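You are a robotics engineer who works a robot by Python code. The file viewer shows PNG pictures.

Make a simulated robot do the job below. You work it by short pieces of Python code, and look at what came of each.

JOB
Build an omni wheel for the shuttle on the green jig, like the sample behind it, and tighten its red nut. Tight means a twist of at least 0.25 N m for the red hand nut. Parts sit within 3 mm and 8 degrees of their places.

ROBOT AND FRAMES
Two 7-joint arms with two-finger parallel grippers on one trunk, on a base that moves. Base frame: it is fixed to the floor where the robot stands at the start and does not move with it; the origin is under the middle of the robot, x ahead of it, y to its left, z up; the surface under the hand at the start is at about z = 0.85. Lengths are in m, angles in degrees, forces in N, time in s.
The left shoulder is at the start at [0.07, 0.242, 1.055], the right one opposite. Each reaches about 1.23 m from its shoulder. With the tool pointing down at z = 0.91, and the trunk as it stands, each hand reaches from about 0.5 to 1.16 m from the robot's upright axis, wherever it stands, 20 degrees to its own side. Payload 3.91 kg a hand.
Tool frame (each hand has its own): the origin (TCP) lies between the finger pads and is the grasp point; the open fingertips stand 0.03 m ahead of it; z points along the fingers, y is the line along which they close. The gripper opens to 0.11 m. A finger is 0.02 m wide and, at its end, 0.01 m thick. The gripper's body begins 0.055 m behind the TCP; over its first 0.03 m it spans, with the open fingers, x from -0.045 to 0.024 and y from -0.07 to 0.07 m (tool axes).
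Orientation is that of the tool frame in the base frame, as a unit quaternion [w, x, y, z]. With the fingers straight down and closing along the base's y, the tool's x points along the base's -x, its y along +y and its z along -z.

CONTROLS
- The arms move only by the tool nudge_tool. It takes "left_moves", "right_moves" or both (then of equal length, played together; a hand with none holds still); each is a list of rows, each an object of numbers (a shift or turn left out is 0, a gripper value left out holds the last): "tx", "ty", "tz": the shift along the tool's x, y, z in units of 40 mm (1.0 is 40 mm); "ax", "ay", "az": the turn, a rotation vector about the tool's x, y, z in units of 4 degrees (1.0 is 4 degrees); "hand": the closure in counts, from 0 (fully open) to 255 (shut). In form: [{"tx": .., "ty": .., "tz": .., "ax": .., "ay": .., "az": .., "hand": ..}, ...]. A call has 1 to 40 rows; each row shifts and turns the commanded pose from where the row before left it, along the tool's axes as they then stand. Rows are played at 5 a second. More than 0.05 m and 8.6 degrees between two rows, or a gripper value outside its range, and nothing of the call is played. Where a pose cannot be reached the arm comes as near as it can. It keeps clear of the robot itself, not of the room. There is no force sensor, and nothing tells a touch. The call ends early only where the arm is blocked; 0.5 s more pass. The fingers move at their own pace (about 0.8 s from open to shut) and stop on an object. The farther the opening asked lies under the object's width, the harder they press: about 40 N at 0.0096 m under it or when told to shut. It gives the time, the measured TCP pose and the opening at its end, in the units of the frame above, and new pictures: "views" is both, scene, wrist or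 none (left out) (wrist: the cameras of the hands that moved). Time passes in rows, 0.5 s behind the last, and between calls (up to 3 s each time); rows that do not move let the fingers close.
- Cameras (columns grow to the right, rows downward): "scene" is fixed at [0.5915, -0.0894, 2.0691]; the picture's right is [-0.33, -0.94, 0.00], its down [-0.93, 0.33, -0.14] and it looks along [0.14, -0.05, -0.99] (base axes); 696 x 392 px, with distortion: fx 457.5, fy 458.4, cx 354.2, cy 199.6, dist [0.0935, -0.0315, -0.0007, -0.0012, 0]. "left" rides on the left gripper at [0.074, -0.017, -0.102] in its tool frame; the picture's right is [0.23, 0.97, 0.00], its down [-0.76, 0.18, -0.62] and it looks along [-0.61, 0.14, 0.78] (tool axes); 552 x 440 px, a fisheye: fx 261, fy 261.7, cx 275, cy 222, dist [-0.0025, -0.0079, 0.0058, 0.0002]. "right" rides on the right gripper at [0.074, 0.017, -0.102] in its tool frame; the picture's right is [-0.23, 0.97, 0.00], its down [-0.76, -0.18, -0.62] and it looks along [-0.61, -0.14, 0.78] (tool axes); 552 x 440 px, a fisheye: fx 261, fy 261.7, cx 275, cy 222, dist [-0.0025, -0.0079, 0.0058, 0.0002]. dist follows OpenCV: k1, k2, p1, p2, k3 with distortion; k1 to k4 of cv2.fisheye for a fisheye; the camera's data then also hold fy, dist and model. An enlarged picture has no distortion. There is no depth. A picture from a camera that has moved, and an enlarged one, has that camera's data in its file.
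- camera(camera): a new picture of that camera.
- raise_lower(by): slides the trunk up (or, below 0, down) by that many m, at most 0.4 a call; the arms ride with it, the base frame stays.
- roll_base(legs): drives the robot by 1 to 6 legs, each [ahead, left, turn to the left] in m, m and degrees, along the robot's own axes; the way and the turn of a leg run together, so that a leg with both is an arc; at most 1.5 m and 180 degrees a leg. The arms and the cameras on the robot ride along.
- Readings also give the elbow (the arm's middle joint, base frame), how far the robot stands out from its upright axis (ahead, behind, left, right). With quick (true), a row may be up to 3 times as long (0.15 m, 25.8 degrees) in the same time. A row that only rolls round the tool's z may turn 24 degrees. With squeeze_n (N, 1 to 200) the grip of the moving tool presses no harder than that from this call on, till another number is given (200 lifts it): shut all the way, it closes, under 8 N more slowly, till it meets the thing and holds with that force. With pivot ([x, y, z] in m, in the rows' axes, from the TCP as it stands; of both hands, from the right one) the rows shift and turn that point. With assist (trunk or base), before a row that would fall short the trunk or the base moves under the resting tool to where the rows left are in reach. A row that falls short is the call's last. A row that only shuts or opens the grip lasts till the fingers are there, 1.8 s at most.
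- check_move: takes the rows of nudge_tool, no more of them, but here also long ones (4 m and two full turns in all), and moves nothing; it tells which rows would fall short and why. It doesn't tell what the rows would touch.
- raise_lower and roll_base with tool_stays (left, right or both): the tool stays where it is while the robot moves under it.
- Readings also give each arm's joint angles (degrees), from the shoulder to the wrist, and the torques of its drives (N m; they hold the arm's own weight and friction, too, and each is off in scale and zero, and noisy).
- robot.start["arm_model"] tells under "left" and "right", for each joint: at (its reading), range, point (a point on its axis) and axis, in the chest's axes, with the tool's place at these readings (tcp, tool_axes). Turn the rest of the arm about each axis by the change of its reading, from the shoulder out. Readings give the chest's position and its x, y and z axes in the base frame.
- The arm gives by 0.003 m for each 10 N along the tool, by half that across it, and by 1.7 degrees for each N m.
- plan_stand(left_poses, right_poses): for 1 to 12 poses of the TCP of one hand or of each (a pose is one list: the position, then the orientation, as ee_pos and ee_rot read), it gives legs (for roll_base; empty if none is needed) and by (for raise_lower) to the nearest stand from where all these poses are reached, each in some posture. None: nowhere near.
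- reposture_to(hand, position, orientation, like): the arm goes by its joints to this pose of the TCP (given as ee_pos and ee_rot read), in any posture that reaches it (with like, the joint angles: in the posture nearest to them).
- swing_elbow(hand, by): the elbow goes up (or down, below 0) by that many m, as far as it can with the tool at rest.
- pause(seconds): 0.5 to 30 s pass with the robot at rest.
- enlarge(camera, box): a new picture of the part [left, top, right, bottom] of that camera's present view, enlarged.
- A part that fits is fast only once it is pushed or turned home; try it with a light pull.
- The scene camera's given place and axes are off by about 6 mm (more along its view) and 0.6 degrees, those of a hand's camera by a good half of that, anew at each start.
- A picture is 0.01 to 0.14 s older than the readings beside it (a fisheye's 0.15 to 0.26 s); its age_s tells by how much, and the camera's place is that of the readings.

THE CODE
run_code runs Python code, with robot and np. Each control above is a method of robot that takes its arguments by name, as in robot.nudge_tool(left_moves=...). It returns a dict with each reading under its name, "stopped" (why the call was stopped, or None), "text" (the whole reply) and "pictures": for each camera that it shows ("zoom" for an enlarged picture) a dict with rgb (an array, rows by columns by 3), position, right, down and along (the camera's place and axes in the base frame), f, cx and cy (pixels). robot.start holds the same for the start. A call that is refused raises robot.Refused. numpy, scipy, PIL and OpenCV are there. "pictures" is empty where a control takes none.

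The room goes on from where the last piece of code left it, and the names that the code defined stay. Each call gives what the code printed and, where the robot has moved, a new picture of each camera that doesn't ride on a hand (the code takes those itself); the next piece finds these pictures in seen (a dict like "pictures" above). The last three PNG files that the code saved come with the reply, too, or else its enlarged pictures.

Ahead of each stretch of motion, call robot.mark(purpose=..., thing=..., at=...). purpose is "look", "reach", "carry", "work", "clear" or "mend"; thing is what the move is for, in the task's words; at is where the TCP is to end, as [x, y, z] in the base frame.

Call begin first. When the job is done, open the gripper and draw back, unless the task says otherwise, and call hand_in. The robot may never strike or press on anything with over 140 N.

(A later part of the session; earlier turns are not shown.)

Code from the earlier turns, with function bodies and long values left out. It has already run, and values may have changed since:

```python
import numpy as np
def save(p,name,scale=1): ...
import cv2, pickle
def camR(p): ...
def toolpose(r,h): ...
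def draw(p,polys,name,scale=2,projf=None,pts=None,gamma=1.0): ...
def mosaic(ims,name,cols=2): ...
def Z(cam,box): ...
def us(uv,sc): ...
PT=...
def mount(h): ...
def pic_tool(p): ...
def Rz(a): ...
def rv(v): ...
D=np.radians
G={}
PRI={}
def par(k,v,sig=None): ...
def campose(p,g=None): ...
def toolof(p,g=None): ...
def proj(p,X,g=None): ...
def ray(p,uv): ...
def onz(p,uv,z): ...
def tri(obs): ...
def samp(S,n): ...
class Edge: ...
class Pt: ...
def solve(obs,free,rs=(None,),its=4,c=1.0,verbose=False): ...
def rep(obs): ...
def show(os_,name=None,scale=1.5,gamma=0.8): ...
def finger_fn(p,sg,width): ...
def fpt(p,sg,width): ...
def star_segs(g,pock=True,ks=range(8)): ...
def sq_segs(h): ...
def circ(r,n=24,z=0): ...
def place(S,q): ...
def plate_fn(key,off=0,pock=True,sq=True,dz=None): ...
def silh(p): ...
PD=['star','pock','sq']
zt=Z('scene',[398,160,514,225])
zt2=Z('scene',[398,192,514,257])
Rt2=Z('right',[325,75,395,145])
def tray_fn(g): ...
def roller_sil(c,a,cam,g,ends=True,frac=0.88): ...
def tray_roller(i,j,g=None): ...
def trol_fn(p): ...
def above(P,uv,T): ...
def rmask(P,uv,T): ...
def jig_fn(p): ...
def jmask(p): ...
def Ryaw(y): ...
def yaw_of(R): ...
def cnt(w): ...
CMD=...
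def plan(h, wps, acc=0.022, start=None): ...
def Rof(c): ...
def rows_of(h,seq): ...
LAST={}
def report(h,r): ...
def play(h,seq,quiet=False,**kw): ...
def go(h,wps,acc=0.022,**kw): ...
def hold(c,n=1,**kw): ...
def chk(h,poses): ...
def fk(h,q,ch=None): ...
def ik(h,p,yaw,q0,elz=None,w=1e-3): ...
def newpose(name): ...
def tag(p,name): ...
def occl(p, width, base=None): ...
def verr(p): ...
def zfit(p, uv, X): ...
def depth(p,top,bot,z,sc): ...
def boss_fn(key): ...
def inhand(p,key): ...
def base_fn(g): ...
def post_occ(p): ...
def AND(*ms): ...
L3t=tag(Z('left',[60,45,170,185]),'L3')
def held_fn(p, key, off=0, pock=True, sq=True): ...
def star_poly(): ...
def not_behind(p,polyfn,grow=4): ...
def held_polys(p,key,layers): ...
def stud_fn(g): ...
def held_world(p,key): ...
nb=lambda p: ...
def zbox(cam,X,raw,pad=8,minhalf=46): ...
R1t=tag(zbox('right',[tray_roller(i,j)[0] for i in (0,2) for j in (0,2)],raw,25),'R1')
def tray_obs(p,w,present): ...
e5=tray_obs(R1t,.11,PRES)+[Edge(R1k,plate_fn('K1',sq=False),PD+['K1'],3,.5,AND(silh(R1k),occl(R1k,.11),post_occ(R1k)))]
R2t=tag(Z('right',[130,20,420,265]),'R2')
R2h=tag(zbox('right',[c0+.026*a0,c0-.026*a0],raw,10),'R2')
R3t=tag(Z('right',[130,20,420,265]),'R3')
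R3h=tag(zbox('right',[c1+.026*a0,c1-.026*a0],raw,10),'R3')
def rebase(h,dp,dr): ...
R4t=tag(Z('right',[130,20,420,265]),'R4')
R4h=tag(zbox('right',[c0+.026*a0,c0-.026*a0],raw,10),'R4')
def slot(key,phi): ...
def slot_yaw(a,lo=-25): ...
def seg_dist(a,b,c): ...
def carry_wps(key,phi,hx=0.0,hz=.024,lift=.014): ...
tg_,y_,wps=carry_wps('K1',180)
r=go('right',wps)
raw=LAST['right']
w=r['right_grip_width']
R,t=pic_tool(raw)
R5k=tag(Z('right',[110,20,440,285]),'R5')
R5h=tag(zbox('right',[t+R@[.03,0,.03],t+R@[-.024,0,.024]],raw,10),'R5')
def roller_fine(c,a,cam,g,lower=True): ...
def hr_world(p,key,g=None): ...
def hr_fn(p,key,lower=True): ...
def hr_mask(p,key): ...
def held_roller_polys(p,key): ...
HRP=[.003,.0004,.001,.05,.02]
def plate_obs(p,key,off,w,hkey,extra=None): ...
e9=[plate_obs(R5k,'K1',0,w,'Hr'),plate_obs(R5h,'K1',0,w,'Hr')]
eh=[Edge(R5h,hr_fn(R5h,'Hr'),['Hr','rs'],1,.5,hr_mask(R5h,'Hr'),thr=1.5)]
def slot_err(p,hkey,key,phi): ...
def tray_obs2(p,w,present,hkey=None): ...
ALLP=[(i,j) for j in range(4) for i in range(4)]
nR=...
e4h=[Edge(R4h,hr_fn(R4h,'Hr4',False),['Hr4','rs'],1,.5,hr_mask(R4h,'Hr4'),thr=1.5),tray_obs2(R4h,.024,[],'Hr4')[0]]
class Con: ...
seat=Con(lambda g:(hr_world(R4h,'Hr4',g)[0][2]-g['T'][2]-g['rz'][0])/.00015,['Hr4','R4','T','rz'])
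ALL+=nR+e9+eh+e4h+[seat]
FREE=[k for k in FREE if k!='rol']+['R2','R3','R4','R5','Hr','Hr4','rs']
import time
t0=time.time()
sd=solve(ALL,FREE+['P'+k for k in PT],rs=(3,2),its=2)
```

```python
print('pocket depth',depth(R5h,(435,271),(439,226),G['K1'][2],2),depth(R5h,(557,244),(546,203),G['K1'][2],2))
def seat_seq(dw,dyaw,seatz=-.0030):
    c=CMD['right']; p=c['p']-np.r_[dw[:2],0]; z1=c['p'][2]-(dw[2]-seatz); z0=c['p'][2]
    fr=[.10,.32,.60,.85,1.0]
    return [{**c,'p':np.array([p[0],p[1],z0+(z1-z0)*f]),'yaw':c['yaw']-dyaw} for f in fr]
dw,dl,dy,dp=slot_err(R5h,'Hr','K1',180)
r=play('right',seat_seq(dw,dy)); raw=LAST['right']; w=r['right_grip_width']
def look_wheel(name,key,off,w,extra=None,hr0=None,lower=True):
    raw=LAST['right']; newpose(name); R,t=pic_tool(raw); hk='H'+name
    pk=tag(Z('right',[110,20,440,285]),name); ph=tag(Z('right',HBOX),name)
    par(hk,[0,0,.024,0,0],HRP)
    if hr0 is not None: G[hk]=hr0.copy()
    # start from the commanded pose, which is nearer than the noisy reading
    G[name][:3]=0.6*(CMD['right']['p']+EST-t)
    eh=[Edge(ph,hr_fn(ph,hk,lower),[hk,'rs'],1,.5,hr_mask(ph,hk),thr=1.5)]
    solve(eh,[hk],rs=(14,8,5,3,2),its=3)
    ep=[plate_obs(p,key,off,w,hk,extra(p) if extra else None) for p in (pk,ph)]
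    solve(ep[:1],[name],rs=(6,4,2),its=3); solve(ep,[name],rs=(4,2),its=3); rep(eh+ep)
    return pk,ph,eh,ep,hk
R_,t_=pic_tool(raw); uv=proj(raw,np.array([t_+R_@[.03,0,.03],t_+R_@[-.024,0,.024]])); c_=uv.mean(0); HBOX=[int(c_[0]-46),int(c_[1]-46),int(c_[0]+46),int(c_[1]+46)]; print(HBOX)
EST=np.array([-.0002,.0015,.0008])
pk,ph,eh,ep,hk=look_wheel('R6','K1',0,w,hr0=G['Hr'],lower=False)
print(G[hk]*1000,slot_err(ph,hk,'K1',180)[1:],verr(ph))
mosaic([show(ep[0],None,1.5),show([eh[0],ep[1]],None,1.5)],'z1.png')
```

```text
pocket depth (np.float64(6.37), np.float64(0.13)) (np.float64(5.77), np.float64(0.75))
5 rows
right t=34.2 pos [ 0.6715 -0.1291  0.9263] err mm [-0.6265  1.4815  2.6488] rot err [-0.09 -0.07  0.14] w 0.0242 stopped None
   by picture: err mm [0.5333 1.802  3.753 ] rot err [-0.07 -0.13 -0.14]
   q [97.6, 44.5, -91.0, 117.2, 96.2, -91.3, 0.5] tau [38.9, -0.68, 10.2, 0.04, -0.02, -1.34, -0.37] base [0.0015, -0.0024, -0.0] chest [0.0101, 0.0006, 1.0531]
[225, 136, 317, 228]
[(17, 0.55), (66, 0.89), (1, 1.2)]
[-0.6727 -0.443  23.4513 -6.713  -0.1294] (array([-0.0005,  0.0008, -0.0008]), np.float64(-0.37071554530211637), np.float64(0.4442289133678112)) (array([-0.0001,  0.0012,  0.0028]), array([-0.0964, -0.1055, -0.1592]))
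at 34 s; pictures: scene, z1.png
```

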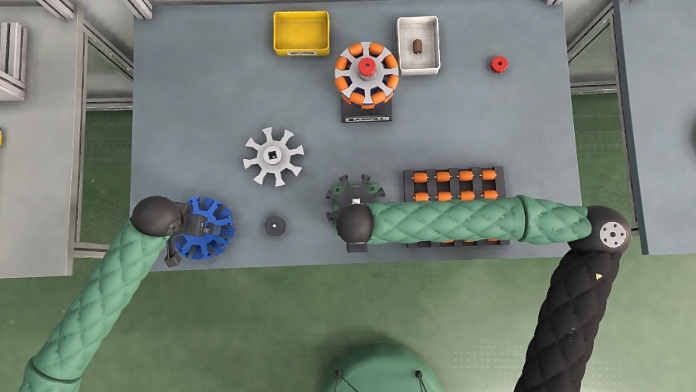

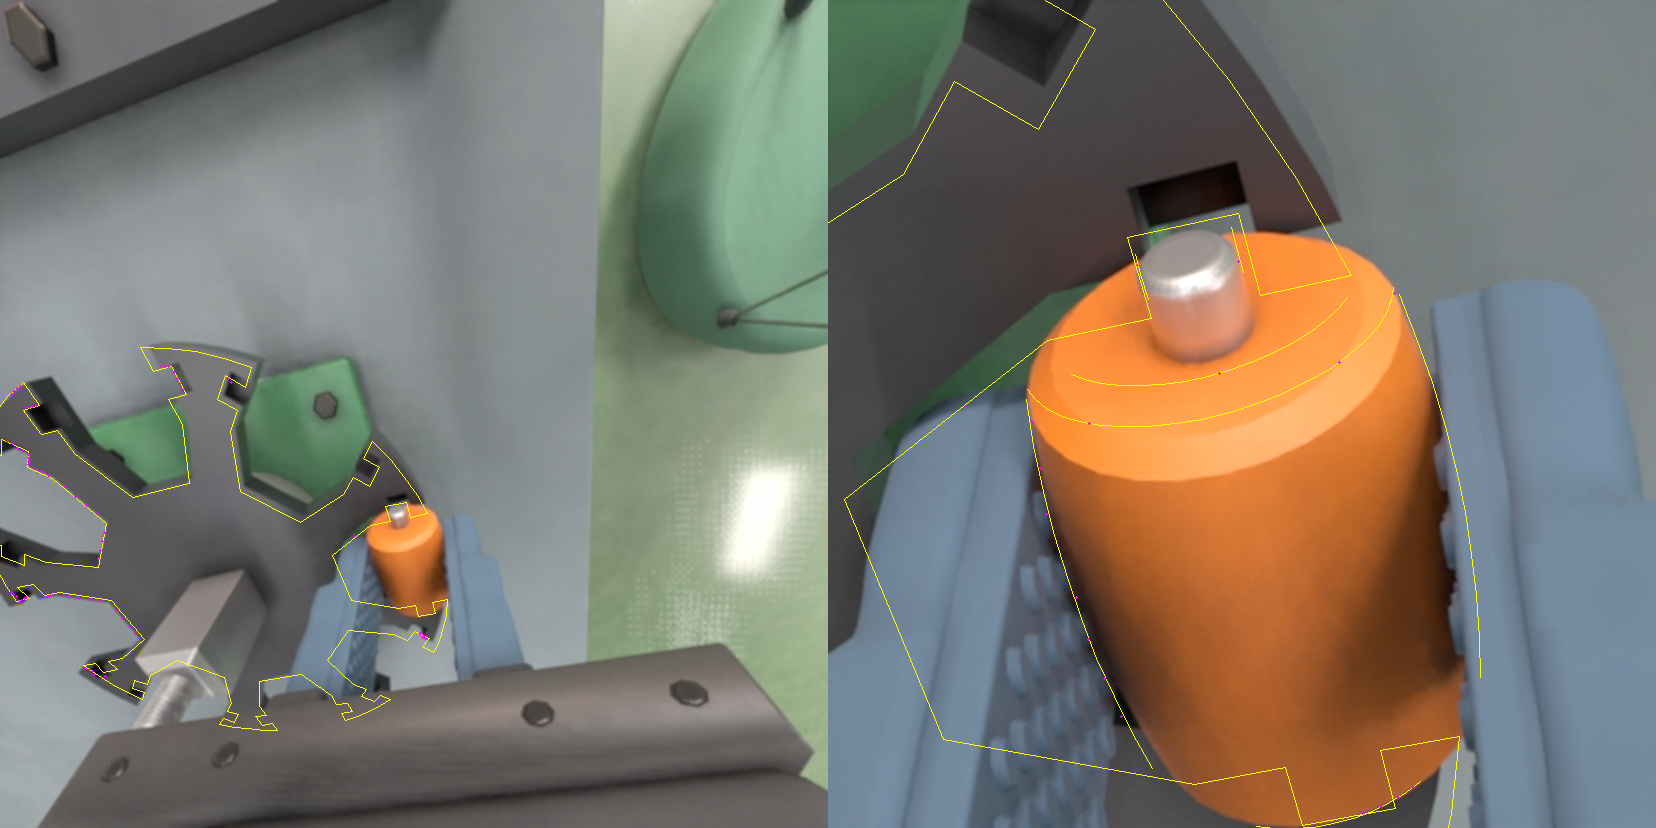

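```python
raw=robot.camera(camera='right')['pictures']['right']; raw['cam']='right'; print(raw['position'],raw['age_s'],LAST['right']['position'],LAST['right']['age_s'],ph['position'],ph['age_s']); LAST['right']=raw
newpose('R7'); pk=tag(Z('right',[110,20,440,285]),'R7'); ph2=tag(Z('right',HBOX),'R7')
print(np.abs(ph2['rgb'].astype(int)-ph['rgb']).mean())
ph=ph2
# start from picked corners
pts=np.array([[.0701-.0034,.0232,0],[.0701+.0034,.0232,0],[np.sqrt(.0811**2-.0178**2),.0178,0]])
W3=place(pts@Rz(np.pi).T,G['K1']); print(proj(ph,W3)*1.5)
mosaic([draw(pk,list(plate_fn('K1')(G)),None,1.5,proj),draw(ph,[],None,1.5,proj)],'z1.png')
```

```text
[ 0.6333 -0.1938  1.029 ] 0.254 [ 0.6333 -0.1938  1.029 ] 0.254 [ 0.6333 -0.1938  1.029 ] 0.254
0.9355429094027865
[[303.66   217.0496]
 [415.0312 192.4689]
 [527.7304 255.3094]]
at 34 s; pictures: z1.png
```

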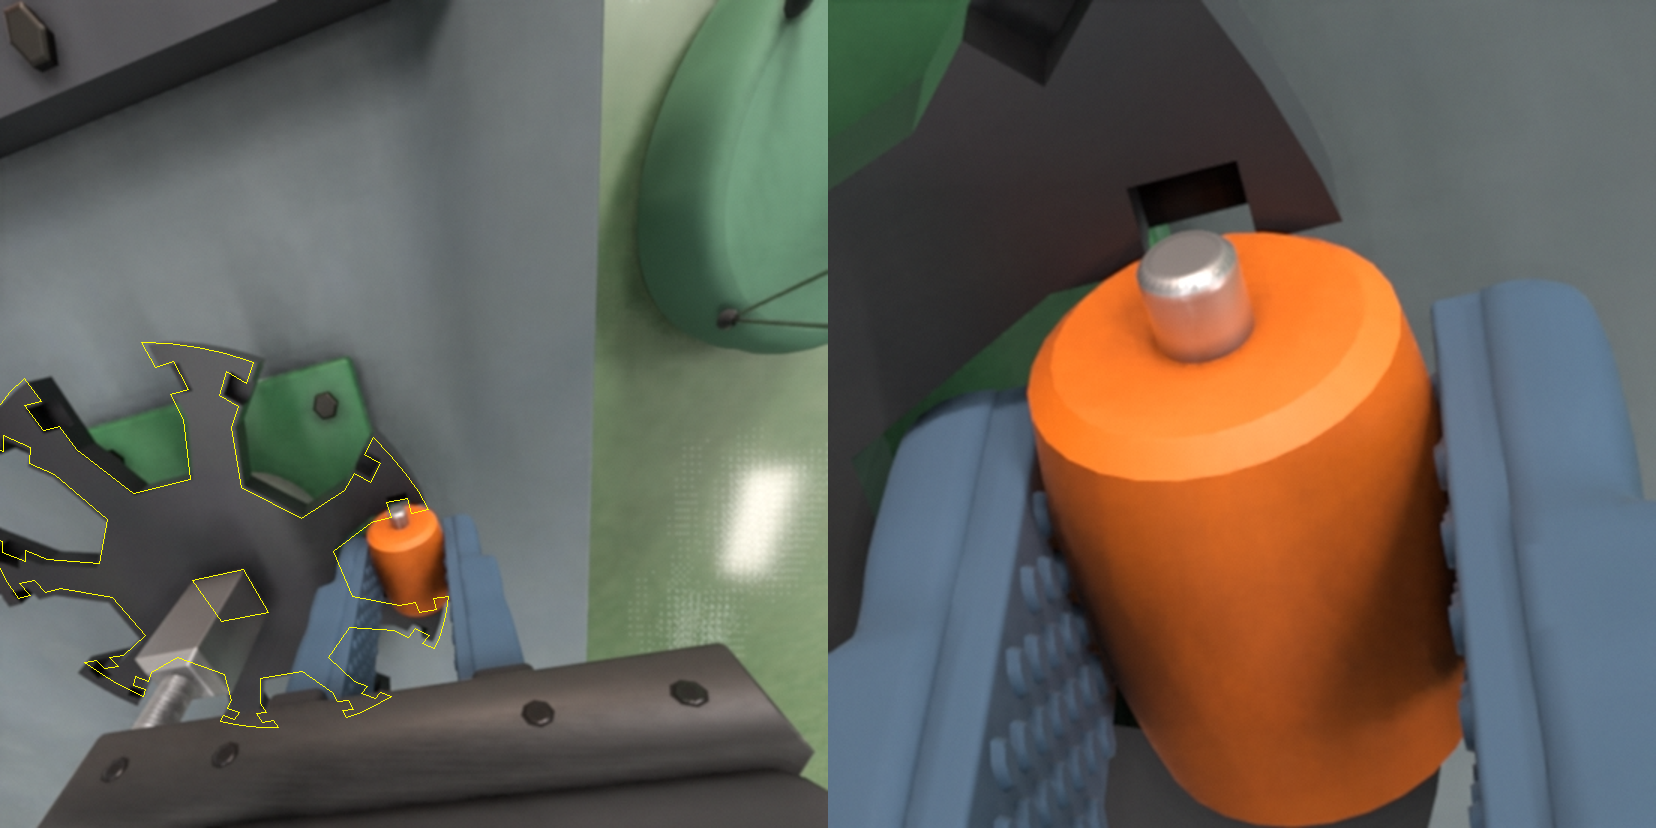

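```python
par('Hx',[-.001,0,.022,-.2,0],[.003,.0004,.003,.3,.02])
eh=[Edge(ph,hr_fn(ph,'Hx',True),['Hx','rs'],1,.5,hr_mask(ph,'Hx'),thr=1.5)]
best=None
for pit in (-.1,-.15,-.2,-.25,-.3):
  for x in (-.003,-.001,.001):
    G['Hx'][:]=[x,0,.0235,pit,0]; solve(eh,['Hx'],rs=(14,8,4,2),its=2); rr=eh[0].res(G); sc=(np.abs(rr)<.4).sum()
    if best is None or sc>best[0]: best=(sc,G['Hx'].copy())
G['Hx'][:]=best[1]; solve(eh,['Hx'],rs=(3,2)); print(best[0],G['Hx']*1000); rep(eh)
par('Kx',G['K1'],[.0005,.0005,.002,.05,.05,.05])
kp=lambda: [place(star_poly()+[0,0,dz],G['Kx']) for dz in (0,-.01)]
eref=[Edge(pk,base_fn,['J','jb'],4,.4,AND(silh(pk),post_occ(pk),not_behind(pk,kp,8),occl(pk,w),not_behind(pk,held_roller_polys(pk,'Hx')))),Edge(pk,tray_fn,['T','tg'],6,.5,None),
      Edge(pk,jig_fn(pk),['J','jg'],4,.4,AND(jmask(pk),occl(pk,w),lambda P,uv,T:P[:,2]>G['J'][2]+.014))]
solve(eref,['R7'],rs=(6,4,2)); rep(eref); print(verr(pk))
ep=[plate_obs(p,'Kx',0,w,'Hx') for p in (pk,ph)]
solve(ep[:1],['Kx'],rs=(12,8,5,3)); solve(ep,['Kx'],rs=(6,3,2)); rep(ep); print((G['Kx']-G['K1'])[:3]*1000,np.degrees((G['Kx']-G['K1'])[3:]))
print(slot_err(ph,'Hx','K1',180)[1:])
mosaic([show([ep[0]]+eref,None,1.5),show([eh[0],ep[1]],None,1.5)],'z1.png')
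```

```text
45 [  -0.7006    0.0444   22.5461 -159.427    -2.3523]
[(61, 0.41)]
[(12, 0.06), (8, 0.19), (21, 0.56)]
(array([-0.0002,  0.0013,  0.0055]), array([-0.1458, -0.1207, -0.14  ]))
[(119, 0.25), (8, 0.17)]
[ 0.0219 -0.1759  0.8118] [-0.063  -0.7171 -4.2111]
(array([0.0002, 0.0008, 0.0029]), np.float64(-0.24871703562046993), np.float64(9.160572011666382))
at 34 s; pictures: z1.png
```

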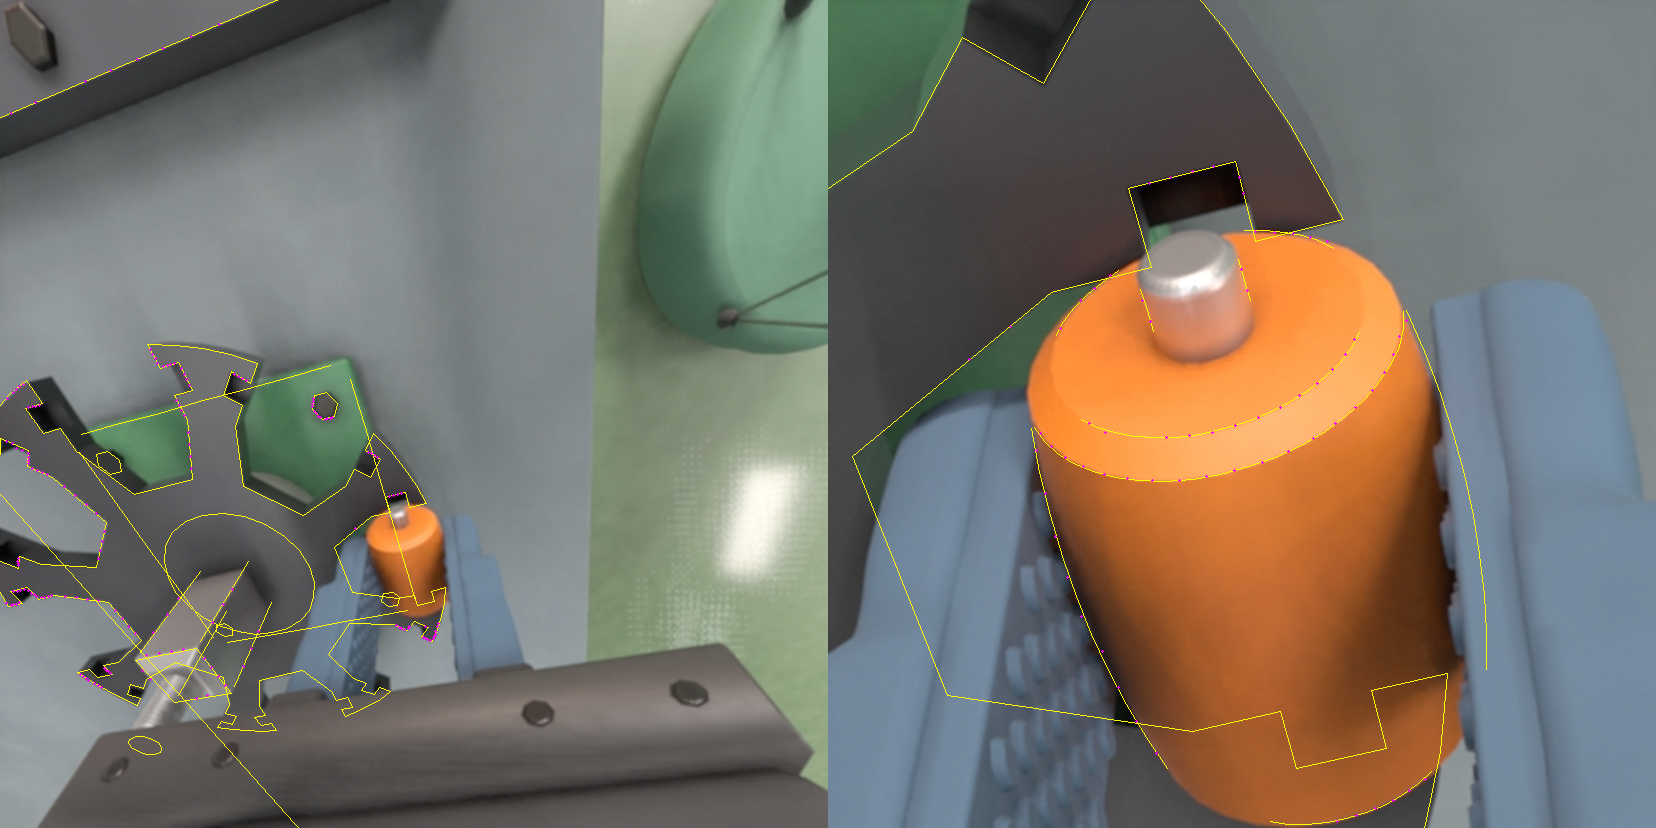

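```python
c=CMD['right']; cs,ang=slot('K1',180); hx=G['Hx']
pit=np.degrees(np.arctan(hx[3])); yv=Ryaw(c['yaw'])[:,1]; tl=pit*yv[:2]+np.array([.14,.14])
Rn=Rof({**c,'tilt':tl}); print('axis after',Rn@np.array([1,0,hx[3]]))
EST=np.array([-.0002,.0015,.0010])
tp=cs+[0,0,.0135]-Rn@hx[:3]-EST
robot.mark(purpose='mend',thing='roller 1 into the black plate',at=[float(v) for v in tp])
seq=plan('right',[dict(z=c['p'][2]+.010,v=.008,r=.003),dict(p=tp,tilt=tl,yaw=c['yaw']+.2,v=.02)])
r=play('right',seq); w=r['right_grip_width']
A1=Z('right',HBOX)
r=robot.pause(seconds=0.5); report('right',r)
A2=Z('right',HBOX)
LAST['right']=robot.camera(camera='right')['pictures']['right']; LAST['right']['cam']='right'
print(A1['position'],A2['position'])
mosaic([draw(A1,[],None,1.5),draw(A2,[],None,1.5)],'z1.png')
f=lambda p: cv2.cvtColor(p['rgb'],cv2.COLOR_RGB2GRAY).astype(np.float32)[:130,100:400]
print(cv2.phaseCorrelate(f(A1),f(A2)))
```

```text
axis after [-0.3077 -0.9648 -0.0016]
5 rows
right t=35.5 pos [ 0.6716 -0.1321  0.939 ] err mm [0.0806 1.4967 0.6332] rot err [-0.43 -0.23  0.02] w 0.0242 stopped None
   by picture: err mm [-0.185   2.0833 -0.1548] rot err [-0.39 -0.32  0.04]
   q [96.5, 48.1, -88.5, 119.1, 96.3, -84.5, -1.3] tau [40.35, -2.97, 13.65, -0.19, 0.36, -0.32, -0.36] base [0.0015, -0.0024, -0.0] chest [0.0106, 0.0004, 1.0546]
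right t=36.0 pos [ 0.6715 -0.132   0.939 ] err mm [-0.0194  1.5967  0.6332] rot err [-0.56 -0.05  0.03] w 0.0242 stopped None
   q [96.5, 48.1, -88.5, 119.1, 96.3, -84.5, -1.3] tau [40.81, -3.65, 13.55, 0.28, 0.42, -0.28, -0.46] base [0.0015, -0.0024, -0.0] chest [0.0107, 0.0007, 1.0547]
[ 0.6278 -0.2109  1.0271] [ 0.6278 -0.2107  1.0272]
((-0.1763143501950708, 0.8211859822351641), 0.14303742698386862)
at 36 s; pictures: scene, z1.png
```

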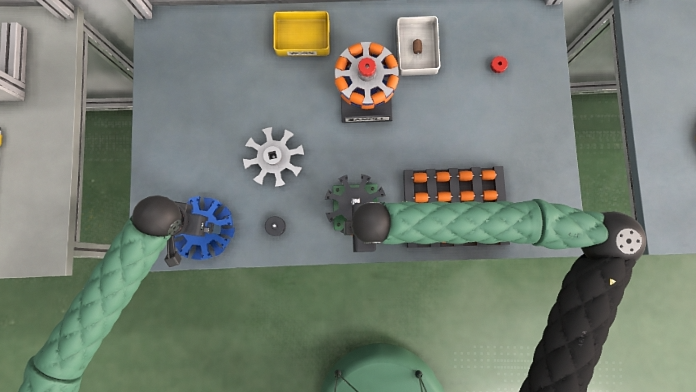

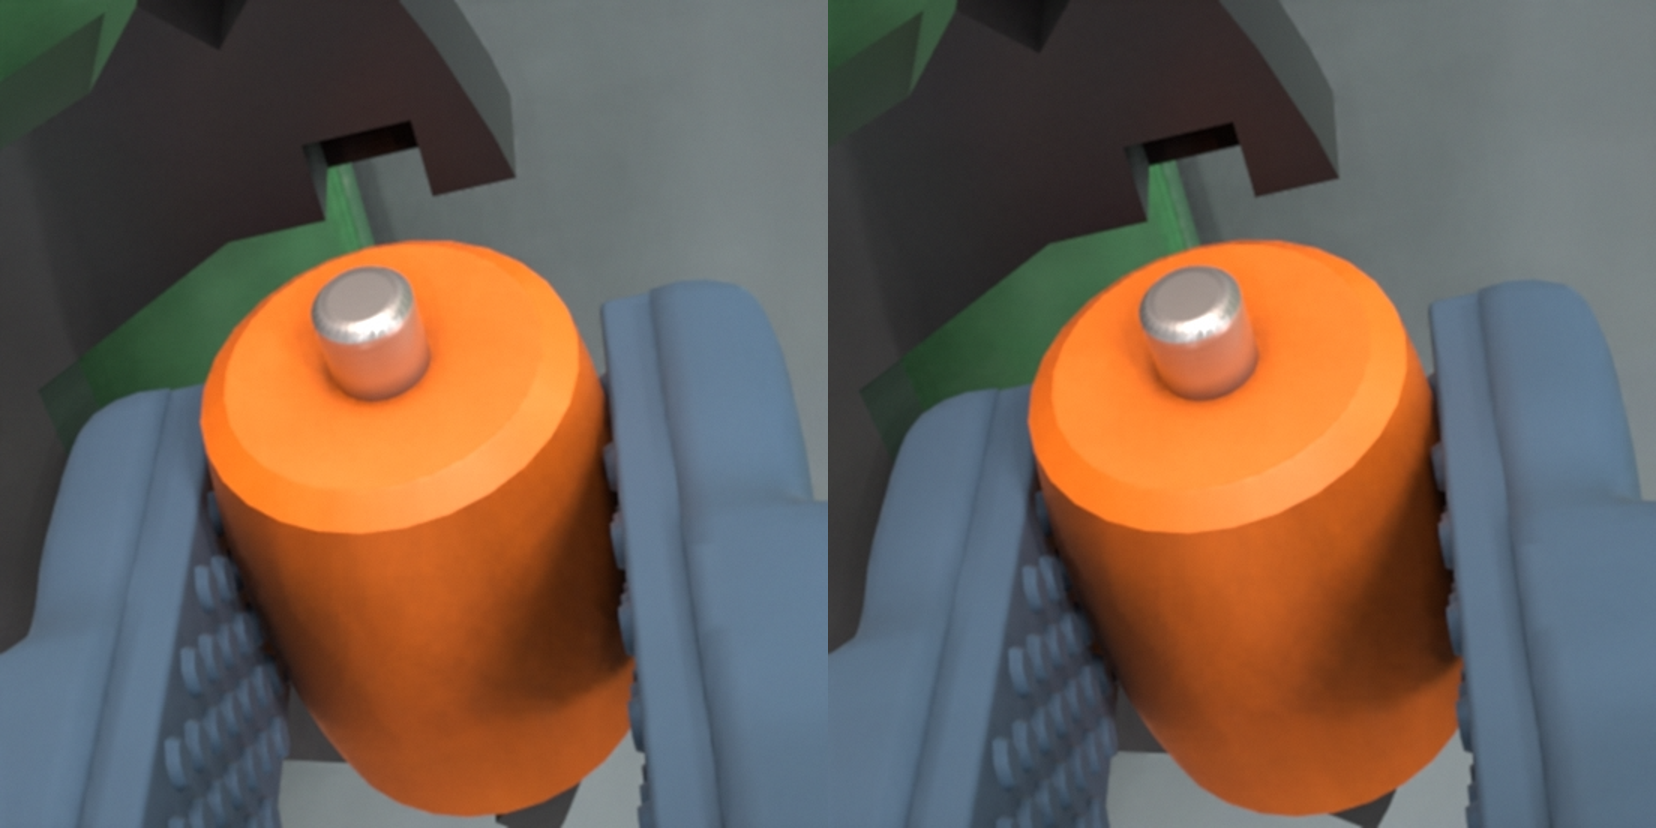

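```python
newpose('R8'); pk=tag(Z('right',[110,20,440,285]),'R8'); ph=tag(Z('right',HBOX),'R8')
def fit_roller(ph,hk,pits,xs,z0,lower=True):
    eh=[Edge(ph,hr_fn(ph,hk,lower),[hk,'rs'],1,.5,hr_mask(ph,hk),thr=1.5)]; best=None
    for pit in pits:
        for x in xs:
            G[hk][:]=[x,0,z0,pit,0]; solve(eh,[hk],rs=(14,8,4,2),its=2); sc=(np.abs(eh[0].res(G))<.35).sum()
            if best is None or sc>best[0]: best=(sc,G[hk].copy())
    G[hk][:]=best[1]; sd=solve(eh,[hk],rs=(3,2)); print('roller fit',best[0],G[hk]*1000,'sd',sd[hk]*1000); return eh
eh=fit_roller(ph,'Hx',(-.2,-.25,-.3,-.35,-.4),(-.002,0),.0225)
G['Kx']=G['K1'].copy(); PRI['Kx']=(G['K1'].copy(),np.array([.0003,.0003,.001,.03,.03,.03]))
def ref_obs(pk,key,w,hk):
    kp=lambda: [place(star_poly()+[0,0,dz],G[key]) for dz in (0,-.01)]
    return [Edge(pk,base_fn,['J','jb'],4,.4,AND(silh(pk),post_occ(pk),not_behind(pk,kp,6),occl(pk,w),not_behind(pk,held_roller_polys(pk,hk)))),Edge(pk,tray_fn,['T','tg'],6,.5,None),
      Edge(pk,jig_fn(pk),['J','jg'],4,.4,AND(jmask(pk),occl(pk,w),lambda P,uv,T:P[:,2]>G[key][2]+.004))]
eref=ref_obs(pk,'Kx',w,'Hx'); solve(eref,['R8'],rs=(6,4,2)); rep(eref); print(verr(pk))
ep=[plate_obs(p,'Kx',0,w,'Hx') for p in (pk,ph)]
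solve(ep[:1],['Kx'],rs=(12,8,5,3)); solve(ep+eref,['Kx','R8'],rs=(6,3,2)); rep(ep); print((G['Kx']-G['K1'])[:3]*1000,np.degrees((G['Kx']-G['K1'])[3:]))
print(slot_err(ph,'Hx','Kx',180)[1:],verr(pk))
mosaic([show([ep[0]]+eref,None,1.5),show([eh[0],ep[1]],None,1.5)],'z1.png')
```

```text
roller fit 36 [  -1.1317    0.0407   22.5298 -304.9094   -1.5759] sd [0.2547 0.1018 0.3612 4.0878 4.2028]
[(12, 0.27), (1, 0.2), (23, 0.42)]
(array([-0.0004,  0.0006, -0.0005]), array([-0.4638, -0.2929,  0.03  ]))
[(128, 0.27), (20, 0.18)]
[ 0.0367  0.0695 -0.4022] [ 0.8146 -0.156   0.137 ]
(array([-0.0001, -0.0002,  0.0126]), np.float64(-0.7554990071668338), np.float64(8.13841495961278)) (array([-0.0006,  0.0005, -0.0004]), array([-0.4436, -0.3074,  0.0185]))
at 36 s; pictures: z1.png
```

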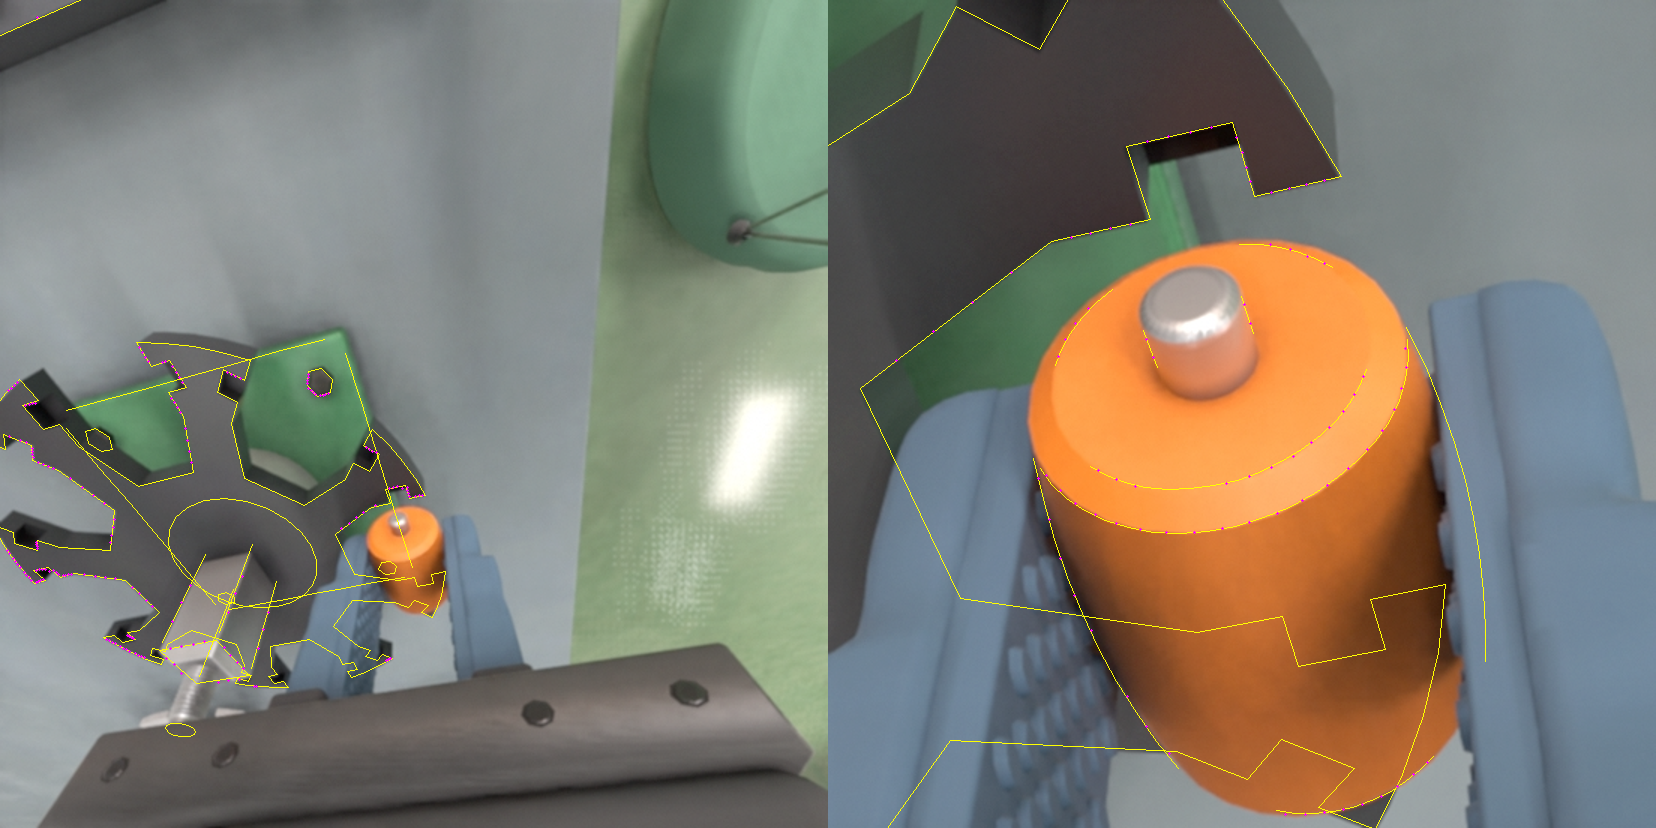

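```python
c=CMD['right']; hx=G['Hx']; Rc=Rof(c); piv=c['p']+Rc@hx[:3]
tl=c['tilt']-8.1*Ryaw(c['yaw'])[:2,1]; cn={**c,'tilt':tl,'yaw':c['yaw']+.7}
tp=piv-Rof(cn)@hx[:3]+[0,0,.0005]
seq=plan('right',[dict(p=tp,tilt=tl,yaw=cn['yaw'],v=.02)]); seq+=hold(seq[-1],2)
r=play('right',seq); w=r['right_grip_width']
newpose('R9'); pk=tag(Z('right',[110,20,440,285]),'R9'); ph=tag(Z('right',HBOX),'R9')
eh=fit_roller(ph,'Hx',(-.305,),(-.001,),.0225)
PRI['Kx']=(np.r_[G['Kx'][:2],G['K1'][2],G['Kx'][3],0,0],np.array([.0001,.0001,.0001,.003,.002,.002])); G['Kx']=PRI['Kx'][0].copy()
eref=ref_obs(pk,'Kx',w,'Hx'); ep=[plate_obs(p,'Kx',0,w,'Hx') for p in (pk,ph)]
solve(ep[:1]+eref,['R9'],rs=(8,5,3)); solve(ep+eref,['Kx','R9'],rs=(5,3,2)); rep(ep+eref); print((G['Kx']-G['K1'])[:3]*1000,np.degrees((G['Kx']-G['K1'])[3:]))
print(slot_err(ph,'Hx','Kx',180)[1:],verr(pk))
mosaic([show([ep[0]]+eref,None,1.5),show([eh[0],ep[1]],None,1.5)],'z1.png')
```

```text
6 rows
right t=37.3 pos [ 0.6713 -0.1374  0.9392] err mm [ 0.6888 -0.8798  1.2154] rot err [-0.52 -0.32  0.29] w 0.0242 stopped None
   by picture: err mm [-0.6967 -0.1664  0.2915] rot err [-0.4  -0.34  0.21]
   q [93.9, 51.4, -86.0, 120.7, 95.9, -77.8, -4.0] tau [38.79, -2.53, 13.85, 0.65, 0.35, -0.28, -0.45] base [0.0015, -0.0024, -0.0] chest [0.0106, 0.0005, 1.0547]
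roller fit 42 [  -1.1018    0.0506   22.5661 -308.1187   -2.0901] sd [0.2331 0.1006 0.3384 4.0393 4.4691]
[(124, 0.33), (20, 0.29), (16, 0.27), (0, 0), (17, 0.36)]
[ 0.0317  0.0629 -0.004 ] [ 0.7702  0.0176 -0.0197]
(array([-0.0007,  0.0011,  0.0128]), np.float64(0.26197057632462745), np.float64(0.13401127103893187)) (array([-0.0003, -0.0008, -0.0002]), array([-0.3965, -0.4246,  0.2456]))
at 37 s; pictures: scene, z1.png
```

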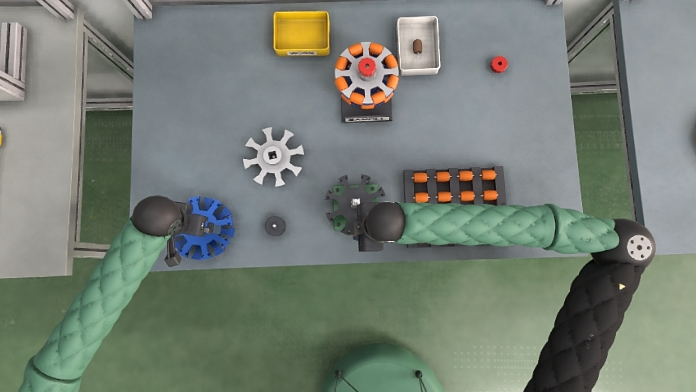

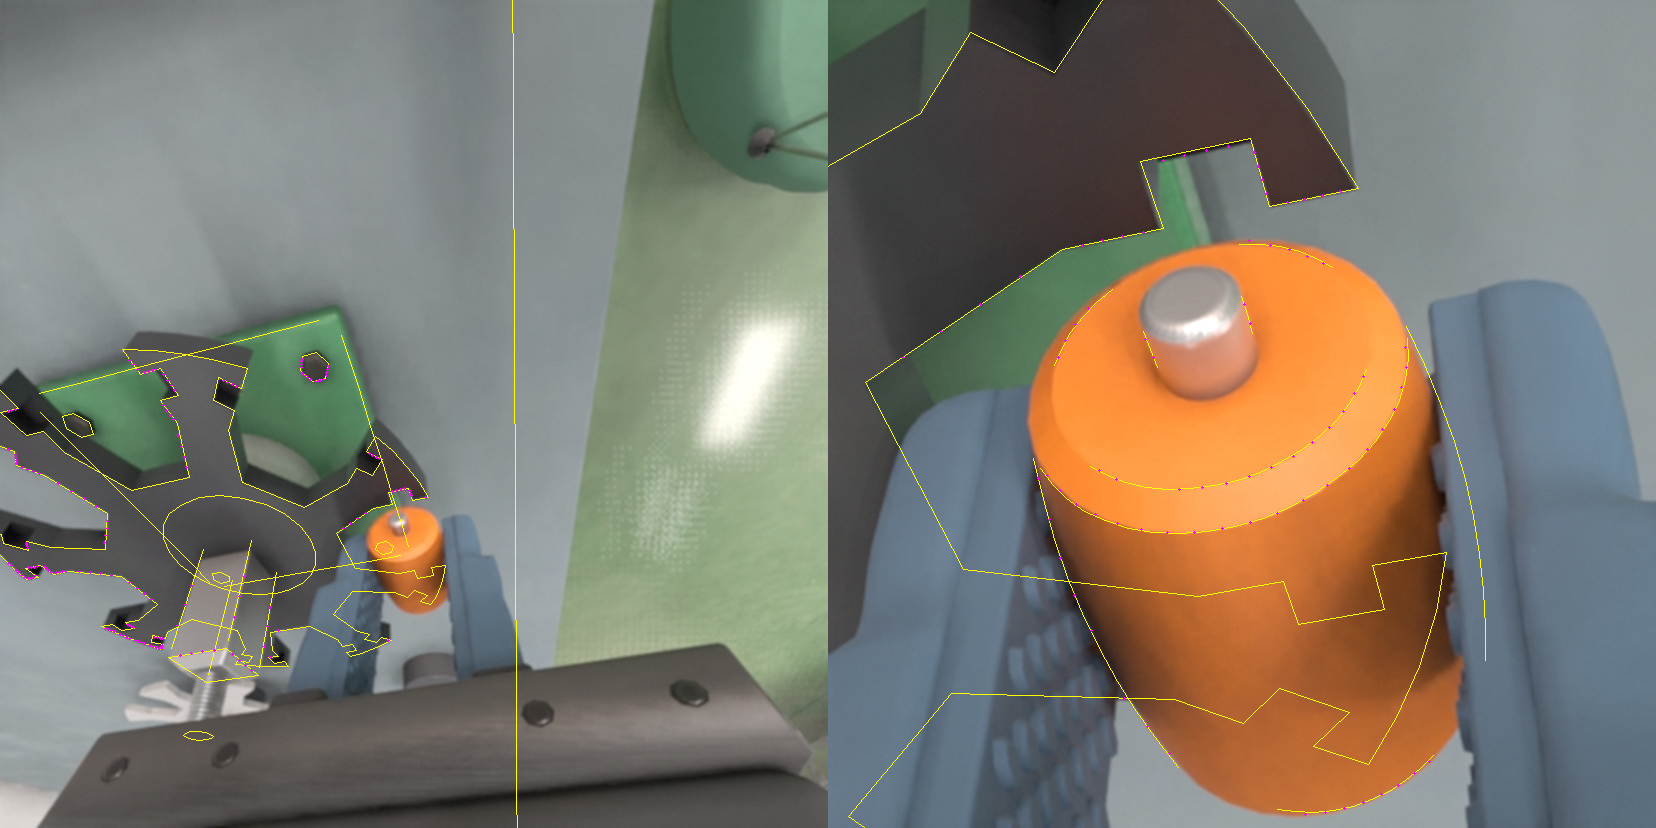

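```python
def remeasure(name,key,phi,w,hk,off=0,lower=True,extra=None,img=True):
    newpose(name); pk=tag(Z('right',[110,20,440,285]),name); ph=tag(Z('right',HBOX),name)
    eh=[Edge(ph,hr_fn(ph,hk,lower),[hk,'rs'],1,.5,hr_mask(ph,hk),thr=1.5)]; solve(eh,[hk],rs=(8,4,2),its=3)
    ep=[plate_obs(p,key,off,w,hk,extra(p) if extra else None) for p in (pk,ph)]
    solve(ep[:1],[name],rs=(8,5,3),its=3); solve(ep,[name],rs=(5,3,2),its=3); rep(eh+ep)
    se=slot_err(ph,hk,key,phi); print('in hand',G[hk]*1000,'| radial,tangential,up mm',se[1]*1000,'yaw %.2f pitch %.2f'%se[2:],'| true-cmd',verr(ph)[0]*1000,verr(ph)[1].round(2))
    if img: mosaic([show(ep[0],None,1.3),show([eh[0],ep[1]],None,1.3)],'z1.png')
    return se,pk,ph
dw,dl,dy,dp=slot_err(ph,'Hx','Kx',180); c=CMD['right']
seq=[{**c,'p':c['p']-np.r_[dw[:2],.0005],'yaw':c['yaw']-dy}]; seq+=hold(seq[-1],2)
r=play('right',seq)
se,pk,ph=remeasure('R10','Kx',180,w,'Hx')
```

```text
3 rows
right t=38.1 pos [ 0.6695 -0.1359  0.939 ] err mm [-0.7293 -0.614   1.5154] rot err [-0.6  -0.23  0.07] w 0.0242 stopped None
   by picture: err mm [ 0.2788 -0.6008  1.553 ] rot err [-0.5  -0.27 -0.04]
   q [93.9, 51.3, -86.0, 120.8, 95.7, -77.8, -3.2] tau [38.83, -2.87, 12.88, -0.46, 0.34, -0.21, -0.4] base [0.0015, -0.0024, -0.0] chest [0.0106, 0.0005, 1.0547]
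[(59, 0.41), (114, 0.33), (20, 0.33)]
in hand [  -0.7606    0.1842   22.1326 -311.7085   -3.4037] | radial,tangential,up mm [ 0.524   1.0101 12.709 ] yaw -0.20 pitch 0.40 | true-cmd [-0.856  -1.2098 -0.1063] [-0.46 -0.38 -0.03]
at 38 s; pictures: scene, z1.png
```

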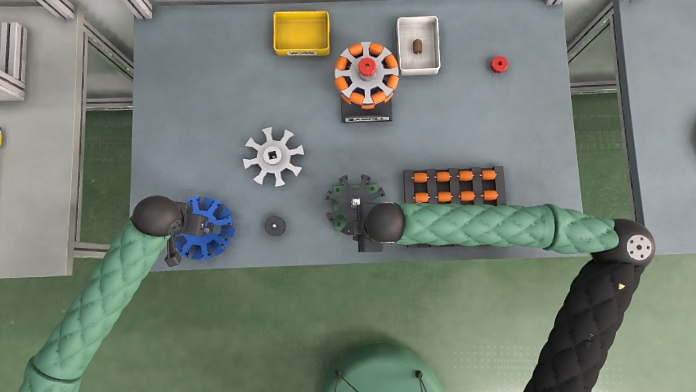

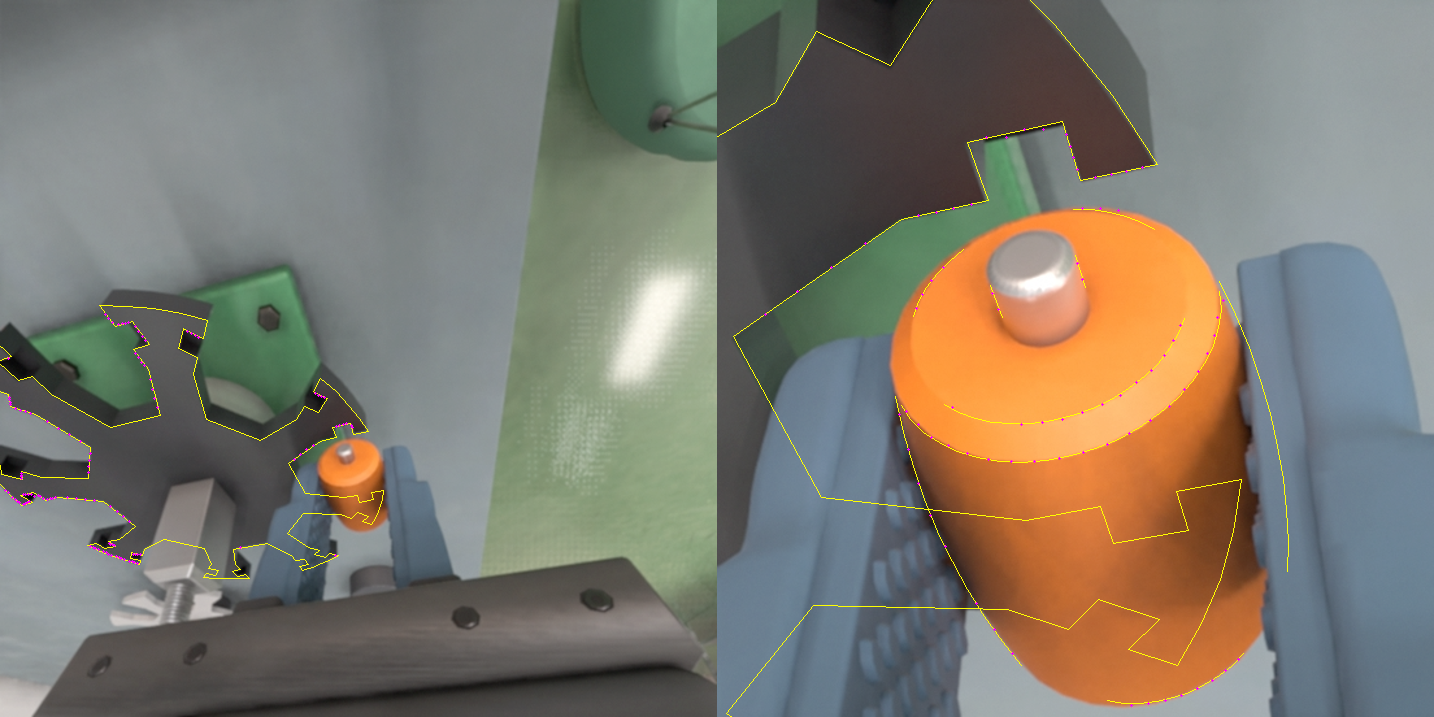

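```python
def roller_dense(c,a,cam,g):
    r0,s1,r1,s2,r2,rp=g['rd']; v=cam-c
    if v@a<0: a=-a
    va=v@a; e1=v-va*a; d=np.linalg.norm(e1); e1=e1/d; e2=np.cross(a,e1); S=[]
    ss=np.linspace(-s1*.9,s1*.9,15); r=r0-(r0-r1)*(ss/s1)**2; dr=-2*(r0-r1)*ss/s1**2
    cs=(r+dr*(va-ss))/d; sn=np.sqrt(1-cs*cs)
    def add(C): S.append(np.stack([C[:-1],C[1:]],1))
    def arc(s_,r_,a0,a1,n): A=D(np.linspace(a0,a1,n+1)); add(c+s_*a+r_*(np.cos(A)[:,None]*e1+np.sin(A)[:,None]*e2))
    for sg in (1,-1):
        add(c+ss[:,None]*a+r[:,None]*(cs[:,None]*e1+sg*sn[:,None]*e2))
        add(c+np.linspace(s2+.0012,s2+.004,5)[:,None]*a+sg*rp*e2)
    arc(s1,r1,-102,102,90); arc(s2,r2,-75,75,45); arc(-s2,r2+g['rf'][0],-36,36,24)
    return np.concatenate(S)
par('rd',G['rs'],.0003); par('rf',[0.],.0005)
def hd_obs(p,hk): return Edge(p,lambda g:roller_dense(*hr_world(p,hk,g),campose(p,g)[1],g),[hk,'rd','rf'],1,.5,hr_mask(p,hk),thr=1.2)
for nm,p in (('Hr4',R4h),('Hr',R5h)): PRI[nm]=(np.array([0,0,.0235,0,0]),np.array([.003,.0004,.003,.05,.02]))
PRI['Hx']=(np.array([0,0,.0225,-.3,0]),np.array([.003,.0004,.003,.05,.02]))
same=Con(lambda g:(g['Hr4'][:3]-g['Hr'][:3])/.00005,['Hr','Hr4'])
od=[hd_obs(R4h,'Hr4'),hd_obs(R5h,'Hr'),hd_obs(ph,'Hx')]
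sd=solve(od+[seat,same],['Hr4','Hr','Hx','rd','rf'],rs=(3,2,2)); rep(od)
for k in sd: print(k,G[k]*1000,sd[k]*1000)
se=slot_err(ph,'Hx','Kx',180); print(se[1]*1000,se[2:])
sd=solve(od[:2],['Hr4','Hr'],rs=(2,2)); print('alone',G['Hr4']*1000,G['Hr']*1000,sd['Hr']*1000)
mosaic([show(o,None,1.2,1) for o in od],'z1.png',3)
```

```text
[(180, 0.22), (175, 0.13), (174, 0.27)]
Hr4 [-0.551  -0.2492 23.5229 -0.4575  2.8405] [0.1586 0.0562 0.1475 6.2094 2.7637]
Hr [-0.5636 -0.2352 23.5158 -2.9901  3.2439] [0.1598 0.0562 0.1541 6.219  2.8458]
Hx [  -1.0139   -0.0915   22.6738 -312.1581    5.133 ] [0.3026 0.0912 0.3761 6.2753 3.7264]
rd [12.9506 15.4085 11.5548 16.9484  9.6327  3.0178] [0.0709 0.1327 0.0306 0.1322 0.0571 0.0427]
rf [0.4903] [0.2701]
[ 0.2419  0.6121 12.2672] (np.float64(-0.6643844705591727), np.float64(0.4158793896425149))
alone [-0.5612 -0.2794 23.5556 -0.8228  3.8705] [-0.5589 -0.2121 23.49   -2.5905  2.295 ] [0.2116 0.0768 0.2824 4.2051 2.6568]
at 38 s; pictures: z1.png
```

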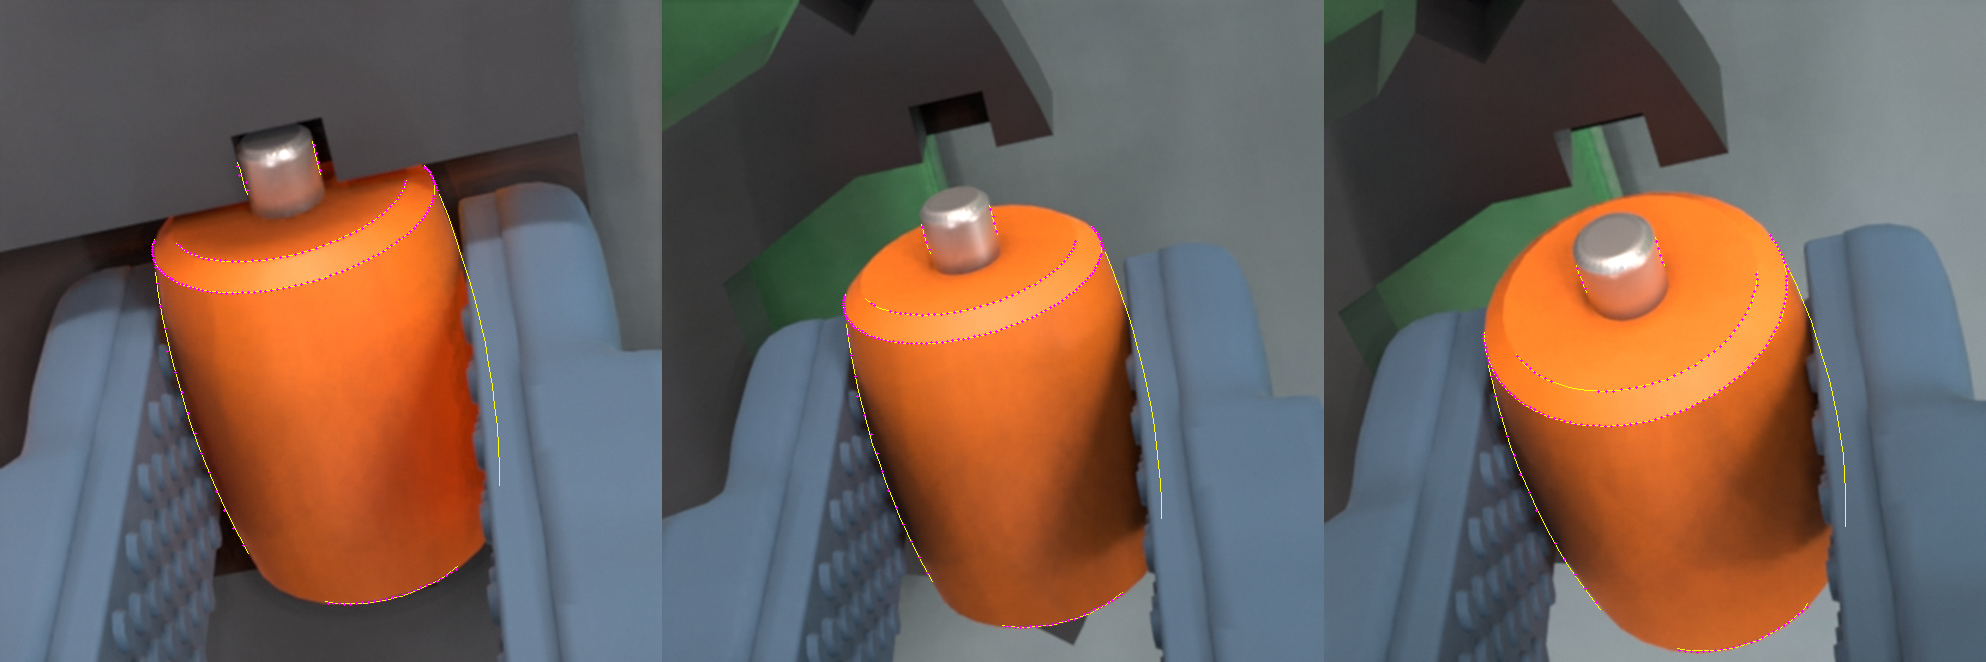

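```python
def roller_dense(c,a,cam,g):
    r0,s1,r1,s2,r2,rp=g['rd']; v=cam-c
    if v@a<0: a=-a
    va=v@a; e1=v-va*a; d=np.linalg.norm(e1); e1=e1/d; e2=np.cross(a,e1); S=[]
    ss=np.linspace(-s1*.9,s1*.9,15); r=r0-(r0-r1)*(ss/s1)**2; dr=-2*(r0-r1)*ss/s1**2
    cs=(r+dr*(va-ss))/d; sn=np.sqrt(1-cs*cs)
    def add(C): S.append(np.stack([C[:-1],C[1:]],1))
    def arc(s_,r_,a0,a1,n): A=D(np.linspace(a0,a1,n+1)); add(c+s_*a+r_*(np.cos(A)[:,None]*e1+np.sin(A)[:,None]*e2))
    for sg in (1,-1):
        add(c+ss[:,None]*a+r[:,None]*(cs[:,None]*e1+sg*sn[:,None]*e2))
        add(c+np.linspace(s2+.0012,s2+.004,5)[:,None]*a+sg*rp*e2)
    arc(s1,r1,-102,102,90); arc(s2,r2,-75,75,45)
    A=D(np.linspace(-60,60,41)); u=np.cos(A)[:,None]*e1+np.sin(A)[:,None]*e2
    fr=-(r1-r2)*(va+s1)+(s2-s1)*(d*np.cos(A)-r1)>0
    add(c-np.where(fr,s2,s1)[:,None]*a+np.where(fr,r2,r1)[:,None]*u)
    return np.concatenate(S)
G['rd']=G['rs'].copy()
sd=solve(od+[seat,same],['Hr4','Hr','Hx','rd'],rs=(4,3,2,2)); rep(od)
for k in sd: print(k,G[k]*1000,sd[k]*1000)
se=slot_err(ph,'Hx','Kx',180); print(se[1]*1000,se[2:])
c4,a4=hr_world(R4h,'Hr4'); print('in tray',(c4-tray_roller(0,0)[0])@Rz(G['T'][3])*1000, np.degrees(a4@Rz(G['T'][3])))
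for p,kk in ((R2h,(0,0)),(R3h,(1,0))):
    R_,t_=toolof(p); cc,aa=tray_roller(*kk); aa=aa@R_; par('tmp',[*((cc-t_)@R_),aa[2]/aa[0],aa[1]/aa[0]])
    o=Edge(p,lambda g,p=p:roller_dense(*hr_world(p,'tmp',g),campose(p,g)[1],g),['tmp'],1,.5,occl(p,.071 if p is R2h else .04),thr=1.2)
    solve([o],['tmp'],rs=(5,3,2)); print(kk,(hr_world(p,'tmp')[0]-cc)@Rz(G['T'][3])*1000)
```

```text
[(187, 0.2), (181, 0.13), (182, 0.18)]
Hr4 [-0.7061 -0.235  23.5061  2.1975  1.8697] [0.1035 0.0505 0.1355 4.7417 2.5634]
Hr [-0.7135 -0.22   23.5026 -0.7792  2.1755] [0.1057 0.0514 0.1413 4.7085 2.674 ]
Hx [  -0.9309   -0.2102   23.0357 -331.884    11.389 ] [0.2511 0.0748 0.3556 4.0242 2.7646]
rd [12.9358 15.5232 11.558  17.0842  9.6541  3.0164] [0.0646 0.0396 0.0291 0.0569 0.0443 0.0428]
[ 0.1199  0.587  11.8979] (np.float64(-1.011825396150441), np.float64(1.4368873634355734))
in tray [0.5378 0.1831 0.015 ] [  0.0899 -57.2957   0.0762]
(0, 0) [-0.0989 -0.1646  0.4313]
(1, 0) [-0.4937  0.1563  0.764 ]
at 38 s; pictures: none, as the robot has not moved
```

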